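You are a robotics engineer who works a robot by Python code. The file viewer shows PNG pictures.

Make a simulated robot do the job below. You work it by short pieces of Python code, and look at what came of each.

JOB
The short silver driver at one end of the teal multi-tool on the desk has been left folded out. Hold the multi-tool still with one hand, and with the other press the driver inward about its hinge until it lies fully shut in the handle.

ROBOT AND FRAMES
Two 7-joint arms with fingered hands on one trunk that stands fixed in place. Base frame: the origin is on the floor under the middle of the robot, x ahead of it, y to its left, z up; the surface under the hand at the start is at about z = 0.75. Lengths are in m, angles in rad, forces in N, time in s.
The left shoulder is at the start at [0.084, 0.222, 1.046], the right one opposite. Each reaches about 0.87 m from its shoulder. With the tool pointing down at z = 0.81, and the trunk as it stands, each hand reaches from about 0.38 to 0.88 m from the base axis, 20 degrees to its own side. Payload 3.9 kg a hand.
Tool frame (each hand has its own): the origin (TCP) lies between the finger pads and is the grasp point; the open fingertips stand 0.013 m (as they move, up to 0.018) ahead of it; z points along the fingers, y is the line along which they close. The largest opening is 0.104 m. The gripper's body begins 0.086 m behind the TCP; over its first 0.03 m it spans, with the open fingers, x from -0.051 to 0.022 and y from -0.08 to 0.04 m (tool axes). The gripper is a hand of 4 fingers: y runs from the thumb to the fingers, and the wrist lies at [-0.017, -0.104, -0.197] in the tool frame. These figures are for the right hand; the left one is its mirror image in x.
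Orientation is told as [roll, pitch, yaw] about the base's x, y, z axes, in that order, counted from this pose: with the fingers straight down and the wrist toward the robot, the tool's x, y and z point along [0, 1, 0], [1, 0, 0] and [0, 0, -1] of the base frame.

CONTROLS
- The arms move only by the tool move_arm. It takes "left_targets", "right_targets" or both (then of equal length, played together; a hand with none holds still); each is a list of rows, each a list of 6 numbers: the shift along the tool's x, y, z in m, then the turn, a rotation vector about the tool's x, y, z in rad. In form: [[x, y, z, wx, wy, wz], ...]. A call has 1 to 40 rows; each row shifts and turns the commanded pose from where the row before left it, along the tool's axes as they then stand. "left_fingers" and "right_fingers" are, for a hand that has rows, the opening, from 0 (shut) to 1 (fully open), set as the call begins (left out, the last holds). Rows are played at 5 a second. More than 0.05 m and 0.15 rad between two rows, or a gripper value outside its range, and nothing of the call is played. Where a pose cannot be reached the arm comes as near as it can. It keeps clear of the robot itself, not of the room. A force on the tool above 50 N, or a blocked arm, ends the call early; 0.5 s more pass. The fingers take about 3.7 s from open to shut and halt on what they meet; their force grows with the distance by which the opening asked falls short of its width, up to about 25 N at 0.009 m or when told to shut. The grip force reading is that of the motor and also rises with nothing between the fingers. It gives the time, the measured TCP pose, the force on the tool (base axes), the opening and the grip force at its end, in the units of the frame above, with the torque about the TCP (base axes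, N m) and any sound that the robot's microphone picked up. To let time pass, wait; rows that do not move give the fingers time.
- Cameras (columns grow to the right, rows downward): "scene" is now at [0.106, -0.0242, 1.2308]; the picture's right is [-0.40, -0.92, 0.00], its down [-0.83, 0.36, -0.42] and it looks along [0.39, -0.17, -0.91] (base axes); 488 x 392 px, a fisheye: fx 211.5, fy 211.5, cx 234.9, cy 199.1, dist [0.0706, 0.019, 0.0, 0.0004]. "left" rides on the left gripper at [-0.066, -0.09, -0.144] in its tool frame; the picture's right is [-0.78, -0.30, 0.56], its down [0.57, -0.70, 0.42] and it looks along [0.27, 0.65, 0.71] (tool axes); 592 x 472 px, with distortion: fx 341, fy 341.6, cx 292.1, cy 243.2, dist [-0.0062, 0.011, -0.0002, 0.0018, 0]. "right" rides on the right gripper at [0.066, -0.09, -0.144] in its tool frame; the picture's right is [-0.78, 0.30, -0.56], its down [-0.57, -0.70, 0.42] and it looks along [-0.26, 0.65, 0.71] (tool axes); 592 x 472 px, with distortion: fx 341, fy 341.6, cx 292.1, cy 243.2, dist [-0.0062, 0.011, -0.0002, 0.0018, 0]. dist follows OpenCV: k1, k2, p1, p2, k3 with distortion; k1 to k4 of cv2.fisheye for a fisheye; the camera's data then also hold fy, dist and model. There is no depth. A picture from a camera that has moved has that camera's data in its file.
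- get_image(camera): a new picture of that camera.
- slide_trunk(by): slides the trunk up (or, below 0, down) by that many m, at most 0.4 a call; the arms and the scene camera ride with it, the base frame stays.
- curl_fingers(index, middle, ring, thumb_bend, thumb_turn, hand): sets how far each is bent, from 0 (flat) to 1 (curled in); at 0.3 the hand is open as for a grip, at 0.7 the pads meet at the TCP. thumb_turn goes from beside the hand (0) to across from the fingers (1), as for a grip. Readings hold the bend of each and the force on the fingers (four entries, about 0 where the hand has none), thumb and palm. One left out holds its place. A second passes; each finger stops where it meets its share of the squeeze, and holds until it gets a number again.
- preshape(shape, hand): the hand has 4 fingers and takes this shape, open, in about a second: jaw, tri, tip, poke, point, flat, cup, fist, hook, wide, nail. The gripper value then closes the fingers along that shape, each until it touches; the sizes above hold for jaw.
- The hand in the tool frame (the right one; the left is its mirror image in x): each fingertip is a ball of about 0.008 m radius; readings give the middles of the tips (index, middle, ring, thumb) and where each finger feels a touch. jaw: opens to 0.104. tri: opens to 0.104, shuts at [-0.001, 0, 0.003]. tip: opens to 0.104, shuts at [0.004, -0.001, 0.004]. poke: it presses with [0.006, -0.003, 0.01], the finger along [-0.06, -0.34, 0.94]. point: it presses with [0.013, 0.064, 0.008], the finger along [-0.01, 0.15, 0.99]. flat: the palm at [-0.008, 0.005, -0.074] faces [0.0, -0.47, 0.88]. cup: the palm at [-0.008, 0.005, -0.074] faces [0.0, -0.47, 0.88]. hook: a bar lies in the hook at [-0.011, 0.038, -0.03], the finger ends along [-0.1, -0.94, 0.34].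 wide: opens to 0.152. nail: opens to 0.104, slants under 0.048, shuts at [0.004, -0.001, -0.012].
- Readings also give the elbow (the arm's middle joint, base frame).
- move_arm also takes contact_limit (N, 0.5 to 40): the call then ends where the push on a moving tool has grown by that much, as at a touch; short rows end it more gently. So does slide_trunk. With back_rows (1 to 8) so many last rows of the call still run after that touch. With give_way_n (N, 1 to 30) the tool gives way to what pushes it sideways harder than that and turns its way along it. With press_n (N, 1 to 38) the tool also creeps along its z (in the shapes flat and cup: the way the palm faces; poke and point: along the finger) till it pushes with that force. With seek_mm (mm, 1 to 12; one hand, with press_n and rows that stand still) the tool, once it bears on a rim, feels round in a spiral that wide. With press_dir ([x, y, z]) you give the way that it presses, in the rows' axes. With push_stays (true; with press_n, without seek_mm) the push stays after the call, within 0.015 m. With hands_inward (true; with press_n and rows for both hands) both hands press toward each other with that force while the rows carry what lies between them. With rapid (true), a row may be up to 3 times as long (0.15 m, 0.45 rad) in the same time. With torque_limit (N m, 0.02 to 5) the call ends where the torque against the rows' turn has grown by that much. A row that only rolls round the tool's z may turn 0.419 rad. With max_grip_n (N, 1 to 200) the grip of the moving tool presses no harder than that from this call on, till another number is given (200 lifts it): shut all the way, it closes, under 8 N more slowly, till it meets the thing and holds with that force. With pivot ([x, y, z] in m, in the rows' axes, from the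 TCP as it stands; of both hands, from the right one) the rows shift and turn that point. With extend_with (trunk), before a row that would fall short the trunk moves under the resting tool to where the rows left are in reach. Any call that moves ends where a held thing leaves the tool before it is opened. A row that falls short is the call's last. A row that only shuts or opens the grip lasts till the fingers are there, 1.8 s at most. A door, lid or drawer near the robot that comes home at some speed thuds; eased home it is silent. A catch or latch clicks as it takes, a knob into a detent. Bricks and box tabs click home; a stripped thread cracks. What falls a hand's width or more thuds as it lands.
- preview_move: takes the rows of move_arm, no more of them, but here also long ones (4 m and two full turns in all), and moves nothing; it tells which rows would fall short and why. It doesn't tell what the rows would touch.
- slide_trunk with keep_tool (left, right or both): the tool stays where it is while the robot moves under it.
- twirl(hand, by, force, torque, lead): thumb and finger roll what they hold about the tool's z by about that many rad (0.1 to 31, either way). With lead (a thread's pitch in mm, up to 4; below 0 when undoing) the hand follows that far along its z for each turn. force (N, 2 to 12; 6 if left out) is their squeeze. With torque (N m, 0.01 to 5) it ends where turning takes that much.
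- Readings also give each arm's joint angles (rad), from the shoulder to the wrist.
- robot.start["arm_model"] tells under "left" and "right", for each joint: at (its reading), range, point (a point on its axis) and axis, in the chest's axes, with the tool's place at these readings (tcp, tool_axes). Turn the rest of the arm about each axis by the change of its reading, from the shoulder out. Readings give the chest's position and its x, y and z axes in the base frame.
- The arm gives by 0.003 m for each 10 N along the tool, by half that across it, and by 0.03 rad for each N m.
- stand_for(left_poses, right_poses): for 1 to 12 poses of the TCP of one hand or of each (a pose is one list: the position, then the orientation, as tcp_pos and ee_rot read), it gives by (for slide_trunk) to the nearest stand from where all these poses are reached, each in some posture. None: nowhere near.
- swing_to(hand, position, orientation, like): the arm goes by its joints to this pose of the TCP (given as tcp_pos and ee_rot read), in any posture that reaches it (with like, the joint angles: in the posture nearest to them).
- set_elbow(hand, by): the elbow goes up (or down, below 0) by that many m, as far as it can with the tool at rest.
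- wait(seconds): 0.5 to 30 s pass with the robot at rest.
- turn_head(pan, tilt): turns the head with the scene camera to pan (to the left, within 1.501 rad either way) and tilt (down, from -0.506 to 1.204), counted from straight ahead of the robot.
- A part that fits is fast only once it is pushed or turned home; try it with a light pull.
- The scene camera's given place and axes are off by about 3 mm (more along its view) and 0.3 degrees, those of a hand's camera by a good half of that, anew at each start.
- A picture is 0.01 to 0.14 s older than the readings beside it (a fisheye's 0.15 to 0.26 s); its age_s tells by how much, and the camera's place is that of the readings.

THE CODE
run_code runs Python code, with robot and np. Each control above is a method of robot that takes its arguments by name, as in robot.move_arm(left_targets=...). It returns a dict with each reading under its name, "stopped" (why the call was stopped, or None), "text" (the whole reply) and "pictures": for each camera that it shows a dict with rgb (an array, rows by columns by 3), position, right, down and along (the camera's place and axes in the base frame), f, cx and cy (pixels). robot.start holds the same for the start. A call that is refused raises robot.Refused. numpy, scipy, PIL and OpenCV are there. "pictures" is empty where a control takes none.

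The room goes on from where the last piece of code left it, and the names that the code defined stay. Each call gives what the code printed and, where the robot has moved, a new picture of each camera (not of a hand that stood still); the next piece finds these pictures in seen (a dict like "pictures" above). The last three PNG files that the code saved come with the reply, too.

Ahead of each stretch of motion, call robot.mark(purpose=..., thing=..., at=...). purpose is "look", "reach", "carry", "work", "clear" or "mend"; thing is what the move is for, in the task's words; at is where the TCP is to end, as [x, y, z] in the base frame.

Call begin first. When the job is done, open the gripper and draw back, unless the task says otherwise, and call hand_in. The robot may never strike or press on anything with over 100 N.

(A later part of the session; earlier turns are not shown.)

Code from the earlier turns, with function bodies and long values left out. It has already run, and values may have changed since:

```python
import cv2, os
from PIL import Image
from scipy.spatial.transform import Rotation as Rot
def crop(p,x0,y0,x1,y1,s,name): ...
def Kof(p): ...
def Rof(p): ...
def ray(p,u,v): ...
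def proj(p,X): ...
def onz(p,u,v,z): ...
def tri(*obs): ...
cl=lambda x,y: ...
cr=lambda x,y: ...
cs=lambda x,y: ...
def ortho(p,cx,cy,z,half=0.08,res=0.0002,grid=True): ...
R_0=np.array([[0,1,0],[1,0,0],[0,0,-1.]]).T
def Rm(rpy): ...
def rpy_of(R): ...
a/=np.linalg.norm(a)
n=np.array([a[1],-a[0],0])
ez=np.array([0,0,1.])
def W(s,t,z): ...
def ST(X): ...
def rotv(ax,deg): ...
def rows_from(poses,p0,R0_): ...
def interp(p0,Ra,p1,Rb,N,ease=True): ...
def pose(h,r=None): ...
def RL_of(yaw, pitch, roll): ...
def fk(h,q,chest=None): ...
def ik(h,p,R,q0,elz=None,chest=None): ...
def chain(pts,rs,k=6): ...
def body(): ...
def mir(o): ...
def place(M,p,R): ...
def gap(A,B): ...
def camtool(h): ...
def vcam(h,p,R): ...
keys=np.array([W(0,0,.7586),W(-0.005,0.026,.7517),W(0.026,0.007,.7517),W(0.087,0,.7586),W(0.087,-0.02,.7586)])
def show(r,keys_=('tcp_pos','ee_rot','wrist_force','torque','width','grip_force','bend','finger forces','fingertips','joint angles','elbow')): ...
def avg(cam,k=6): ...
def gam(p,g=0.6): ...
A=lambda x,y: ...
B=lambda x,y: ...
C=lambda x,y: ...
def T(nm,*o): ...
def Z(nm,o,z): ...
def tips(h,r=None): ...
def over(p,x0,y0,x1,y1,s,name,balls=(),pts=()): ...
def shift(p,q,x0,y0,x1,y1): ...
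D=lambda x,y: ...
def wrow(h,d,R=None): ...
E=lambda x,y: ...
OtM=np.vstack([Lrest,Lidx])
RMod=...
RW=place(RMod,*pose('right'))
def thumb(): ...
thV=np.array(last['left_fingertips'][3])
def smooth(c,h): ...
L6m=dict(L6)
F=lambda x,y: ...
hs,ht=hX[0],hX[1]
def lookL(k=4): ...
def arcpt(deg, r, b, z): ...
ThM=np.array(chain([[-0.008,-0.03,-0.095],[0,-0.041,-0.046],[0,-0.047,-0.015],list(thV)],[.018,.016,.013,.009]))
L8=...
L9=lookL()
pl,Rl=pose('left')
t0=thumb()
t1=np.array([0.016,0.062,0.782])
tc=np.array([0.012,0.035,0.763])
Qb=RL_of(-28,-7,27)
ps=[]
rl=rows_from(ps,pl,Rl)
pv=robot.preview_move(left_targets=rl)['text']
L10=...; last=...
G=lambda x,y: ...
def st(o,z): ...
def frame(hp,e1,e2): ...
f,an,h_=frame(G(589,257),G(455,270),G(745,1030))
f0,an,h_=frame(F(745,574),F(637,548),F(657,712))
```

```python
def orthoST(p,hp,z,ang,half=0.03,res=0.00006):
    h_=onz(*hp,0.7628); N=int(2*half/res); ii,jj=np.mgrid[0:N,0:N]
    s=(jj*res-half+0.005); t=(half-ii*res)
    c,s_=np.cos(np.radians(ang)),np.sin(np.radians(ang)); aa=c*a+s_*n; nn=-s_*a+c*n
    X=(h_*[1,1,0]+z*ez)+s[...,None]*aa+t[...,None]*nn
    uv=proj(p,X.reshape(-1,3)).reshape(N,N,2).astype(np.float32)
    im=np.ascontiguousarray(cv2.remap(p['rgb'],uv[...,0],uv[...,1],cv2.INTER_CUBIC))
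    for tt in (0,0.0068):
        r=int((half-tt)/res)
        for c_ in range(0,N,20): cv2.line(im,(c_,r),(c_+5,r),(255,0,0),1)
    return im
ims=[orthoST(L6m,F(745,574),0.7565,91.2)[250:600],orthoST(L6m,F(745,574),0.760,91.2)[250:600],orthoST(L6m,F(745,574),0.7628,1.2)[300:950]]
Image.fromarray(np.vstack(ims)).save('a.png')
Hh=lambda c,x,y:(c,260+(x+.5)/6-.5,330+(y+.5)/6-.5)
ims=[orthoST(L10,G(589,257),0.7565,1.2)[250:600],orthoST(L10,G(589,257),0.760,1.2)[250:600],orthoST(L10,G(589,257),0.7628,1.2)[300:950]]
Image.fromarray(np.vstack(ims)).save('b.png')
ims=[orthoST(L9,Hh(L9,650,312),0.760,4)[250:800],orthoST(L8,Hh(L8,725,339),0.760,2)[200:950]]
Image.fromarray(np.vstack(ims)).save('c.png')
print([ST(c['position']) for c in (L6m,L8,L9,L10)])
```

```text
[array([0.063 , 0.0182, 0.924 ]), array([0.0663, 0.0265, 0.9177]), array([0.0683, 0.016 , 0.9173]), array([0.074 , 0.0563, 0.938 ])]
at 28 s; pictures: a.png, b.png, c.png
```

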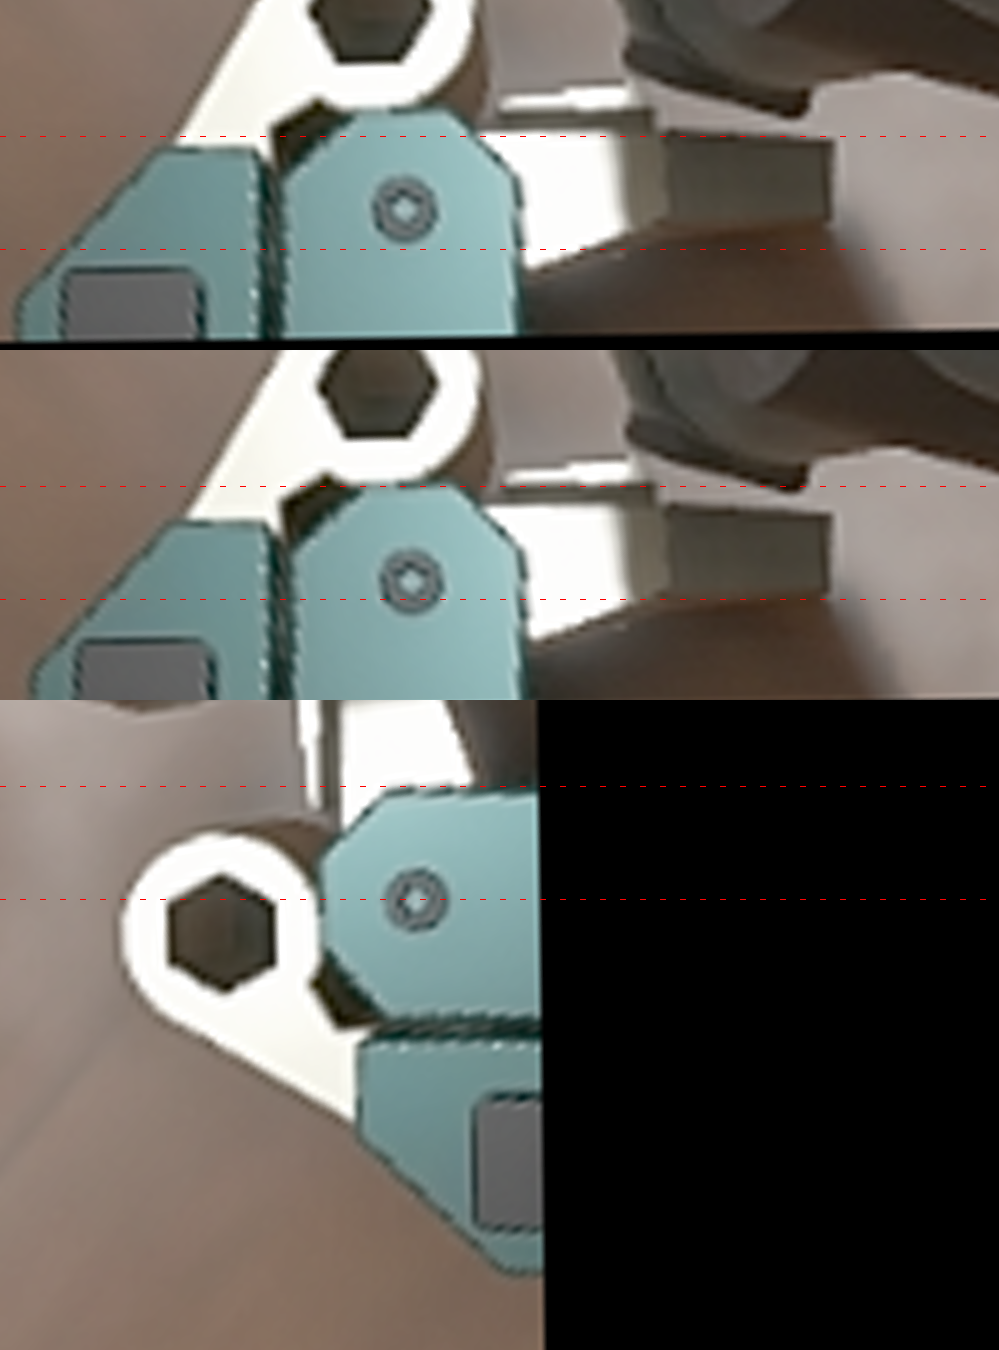

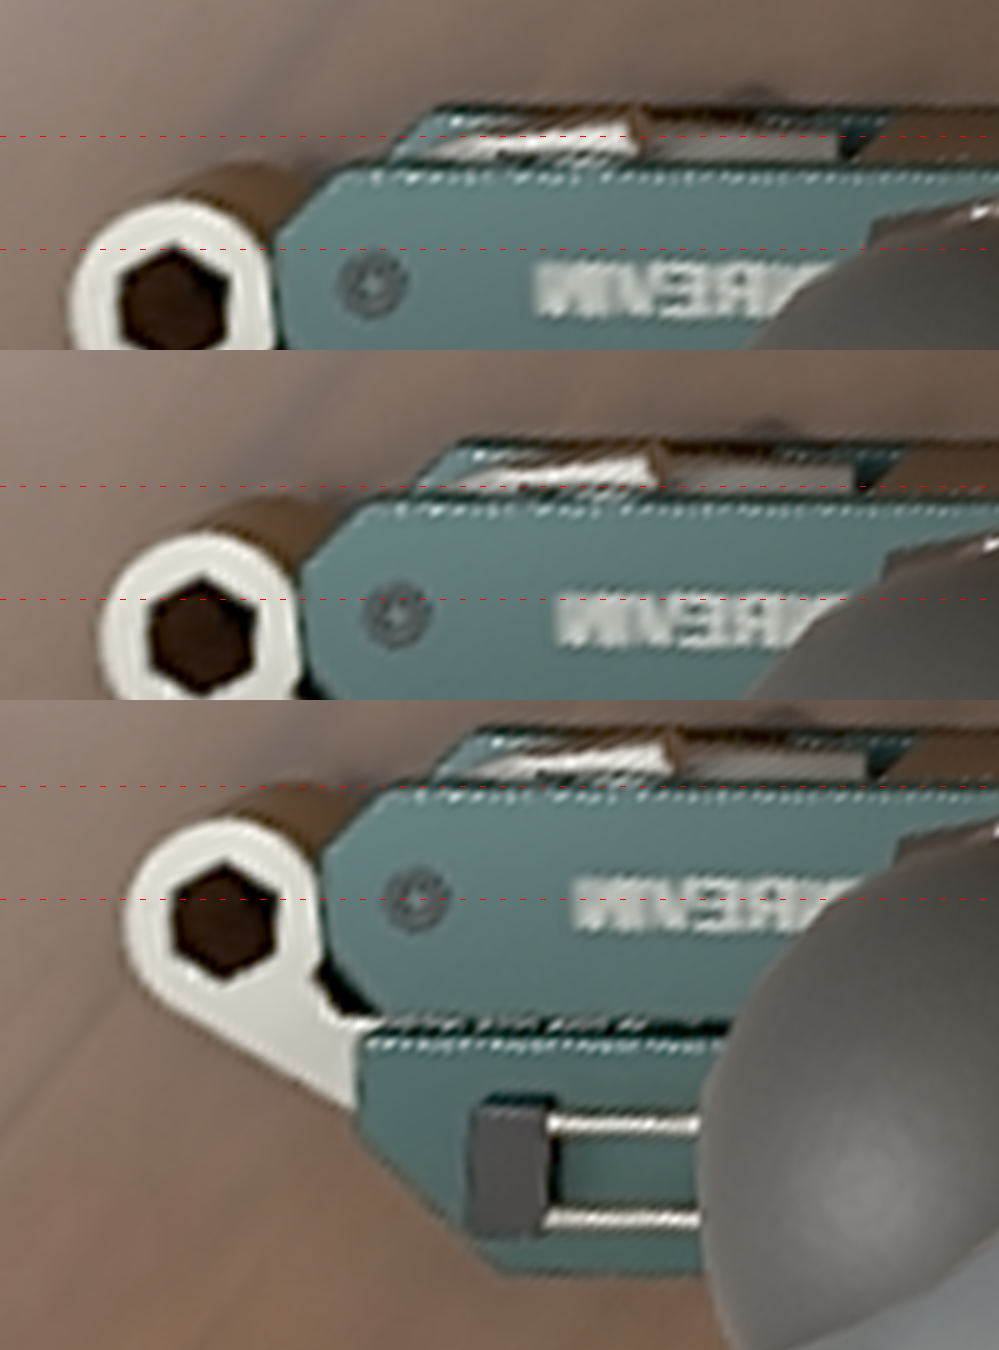

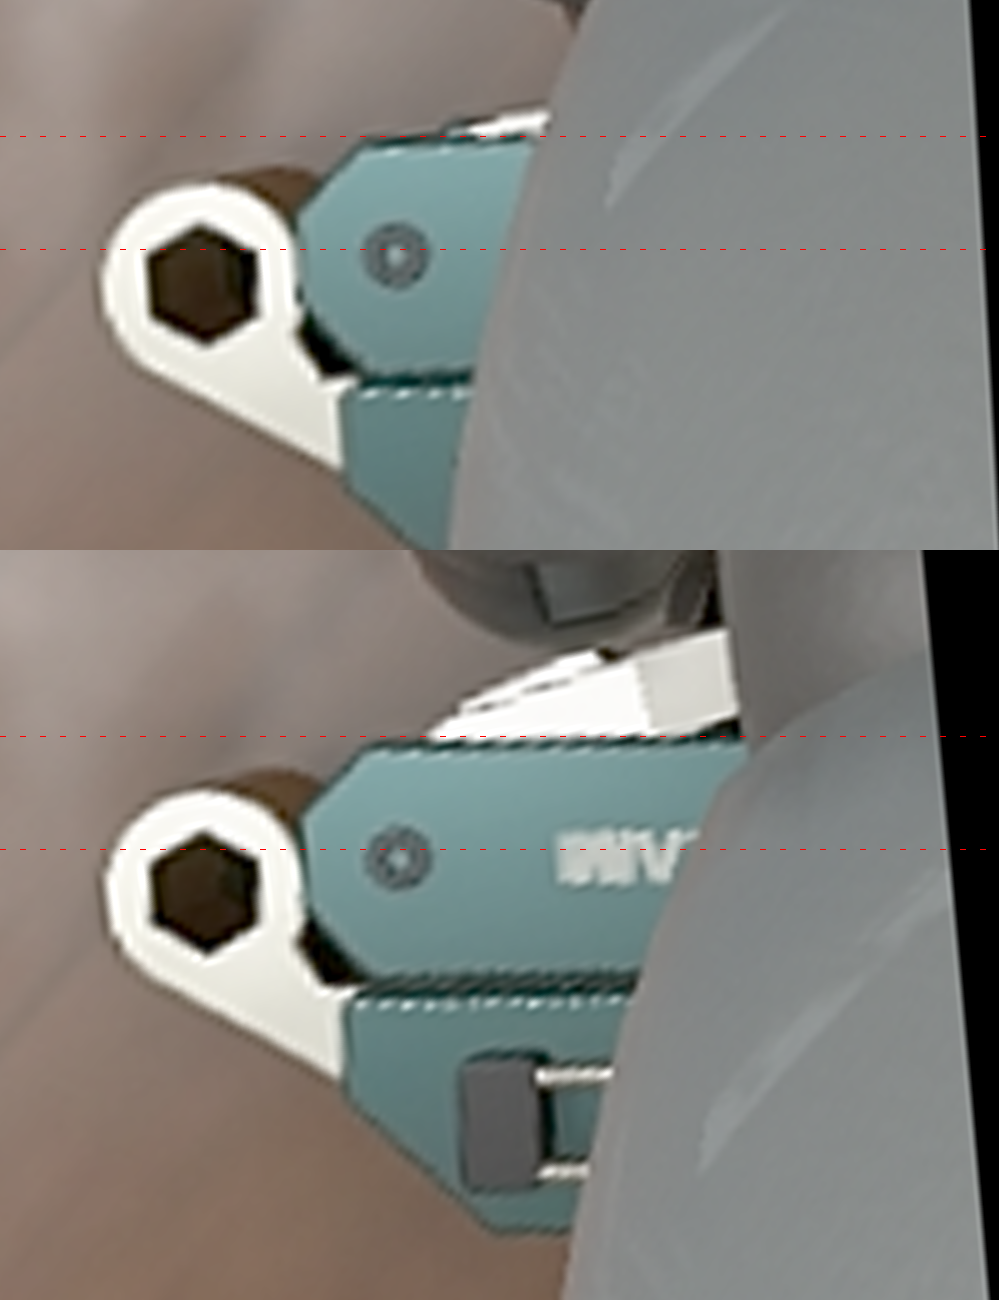

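```python
qR=np.array([0.585,-0.09,0.90]); qL=np.array([0.69,0.17,0.89])
robot.mark(purpose='clear',thing='teal multi-tool',at=[float(x) for x in qR])
last=robot.move_arm(right_targets=[[0.]*6],right_fingers=0.58)
print(last['right_width'],last['right_finger forces'],tips('right'))
if last['right_width']>0.048 and max(last['right_finger forces'])<1.0:
    pr,Rr=pose('right'); pl,Rl=pose('left')
    def bez(p0,pc,p1,Ra,Rb,N):
        out=[];rv=Rot.from_matrix(Ra.T@Rb).as_rotvec()
        for p_,_ in interp(np.zeros(3),Ra,np.ones(3),Rb,N):
            u=p_[0]; out.append(((1-u)**2*p0+2*u*(1-u)*pc+u*u*p1,Ra@Rot.from_rotvec(rv*u*u).as_matrix()))
        return out
    pR=bez(pr,pr+[0,0,0.10],qR,Rr,rotv(ez,25)@R_0,12); pL=bez(pl,pl+[-0.01,0.08,0.07],qL,Rl,RL_of(-28,-5,15),12)
    print([round(float(gap(place(np.vstack([ThM,OtM]),*x),place(RMod,*y))),3) for x,y in zip(pL,pR)])
    rr=rows_from(pR,pr,Rr); rl=rows_from(pL,pl,Rl)
    pv=robot.preview_move(left_targets=rl,right_targets=rr)['text']; print(pv)
    if pv.startswith('every row'):
        last=robot.move_arm(left_targets=rl,right_targets=rr); show(last)
        L11=lookL(5); R11=gam(avg('right',5))
        Image.fromarray(ortho(L11,0.665,0.015,0.762,0.065,0.00015)).save('a.png')
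        Image.fromarray(ortho(R11,0.665,0.015,0.762,0.065,0.00015)).save('b.png')
```

```text
0.0591 [0.0, 0.0, 0.0, 0.0, 0.1, 0.1] [[ 0.0818  0.0322  0.7603]
 [ 0.061   0.0315  0.7643]
 [ 0.0564 -0.0162  0.8241]
 [ 0.0795 -0.0457  0.763 ]]
[0.034, 0.035, 0.04, 0.051, 0.069, 0.09, 0.114, 0.137, 0.162, 0.186, 0.202, 0.216]
every row is in reach
left fingertips at the last pose, as now bent (base frame): [[0.739, 0.131, 0.898], [0.691, 0.197, 0.94], [0.697, 0.216, 0.94], [0.645, 0.191, 0.884]]
right fingertips at the last pose, as now bent (base frame): [[0.615, -0.065, 0.896], [0.624, -0.084, 0.896], [0.591, -0.12, 0.955], [0.549, -0.107, 0.898]]
t: 32.1
left_tcp_pos: [0.6897, 0.1692, 0.8904]
left_ee_rot: [-0.259, -0.08, -0.466]
left_wrist_force: [0.0, 0.1, 0.9]
left_torque: [-0.02, 0.01, -0.01]
left_width: 0.0983
left_grip_force: 0.1
left_shape: fingers
left_bend: [0.3, 1.0, 1.0, 0.39, 0.98]
left_finger forces: [0.0, 0.0, 0.1, 0.0, 0.0, 0.0]
left_fingertips: [[-0.0122, 0.0617, 0.0001], [0.011, -0.007, -0.0562], [0.031, -0.0101, -0.0615], [-0.0011, -0.0498, 0.0023]]
left_joint angles: [0.82, 0.665, -0.288, 1.539, 1.101, -1.358, 0.157]
left_elbow: [0.3065, 0.3594, 0.917]
right_tcp_pos: [0.5843, -0.0902, 0.8993]
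right_ee_rot: [0.001, -0.003, 0.436]
right_wrist_force: [-0.1, -0.4, 0.0]
right_torque: [0.03, 0.0, -0.05]
right_width: 0.0595
right_grip_force: 0.1
right_shape: tri
right_bend: [0.46, 0.47, 0.95, 0.48, 1.0]
right_finger forces: [0.1, 0.0, 0.1, 0.0, 0.0, 0.0]
right_fingertips: [[0.0101, 0.0377, 0.0042], [-0.0105, 0.0375, 0.0038], [-0.0302, -0.007, -0.0542], [0.0, -0.0396, 0.002]]
right_joint angles: [1.447, 1.206, -1.255, 1.738, -1.693, 0.988, -2.655]
right_elbow: [0.2916, -0.4202, 1.106]
left joints allow a turn about the tool's z of: [1.047, -2.443]
right joints allow a turn about the tool's z of: [5.934, -0.175]
trunk travel left (down, up): [-0.494, 0.446]
chest position: [0.0009, -0.0003, 1.0426]
chest axes: [[1.0, -0.0001, -0.0002], [0.0001, 1.0, 0.0], [0.0002, 0.0, 1.0]]
head pan, tilt: [-0.408, 1.133]
at 32 s; pictures: scene, right, left, a.png, b.png
```

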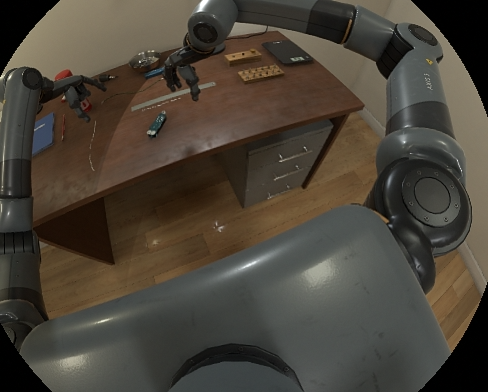

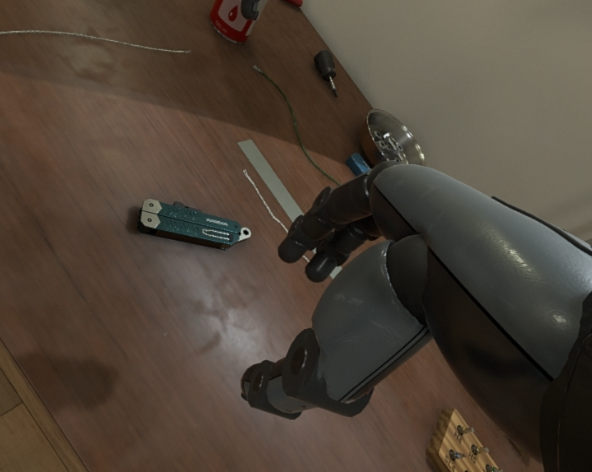

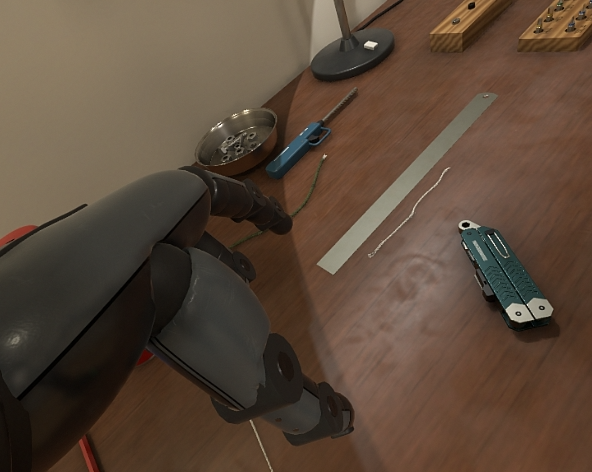

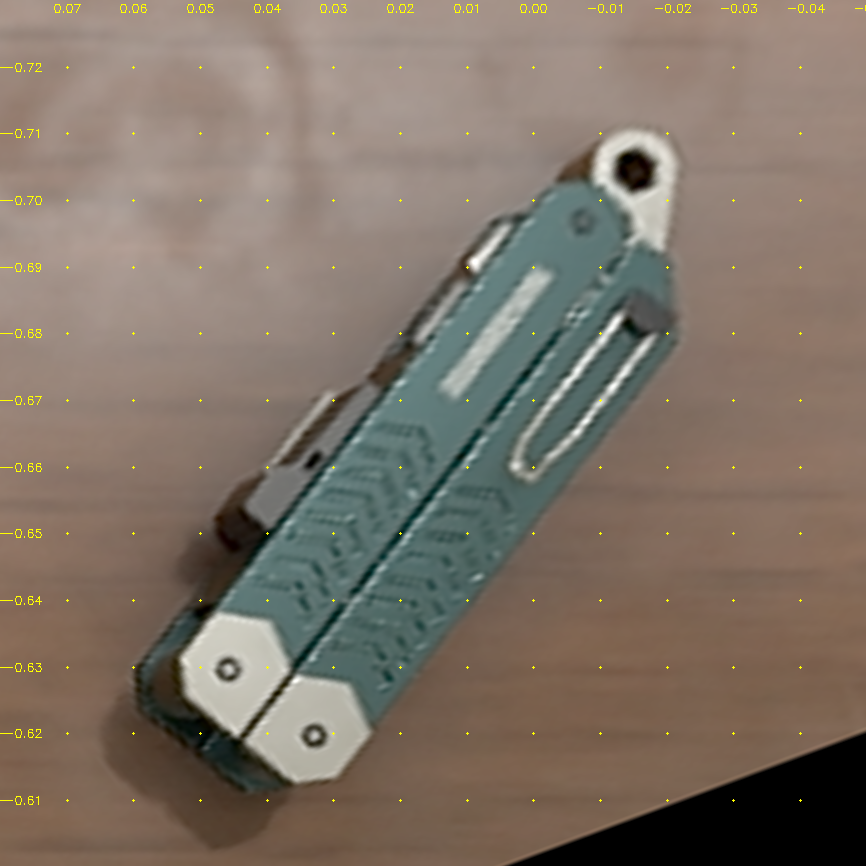

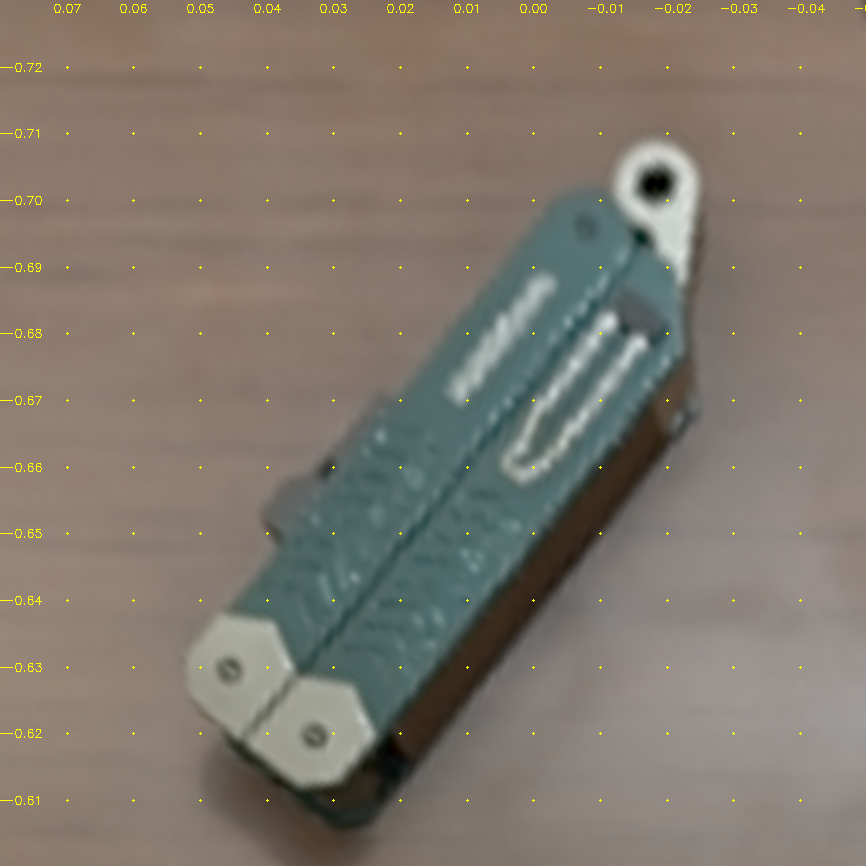

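Request:
hand_in()

```text
Handed in.
```

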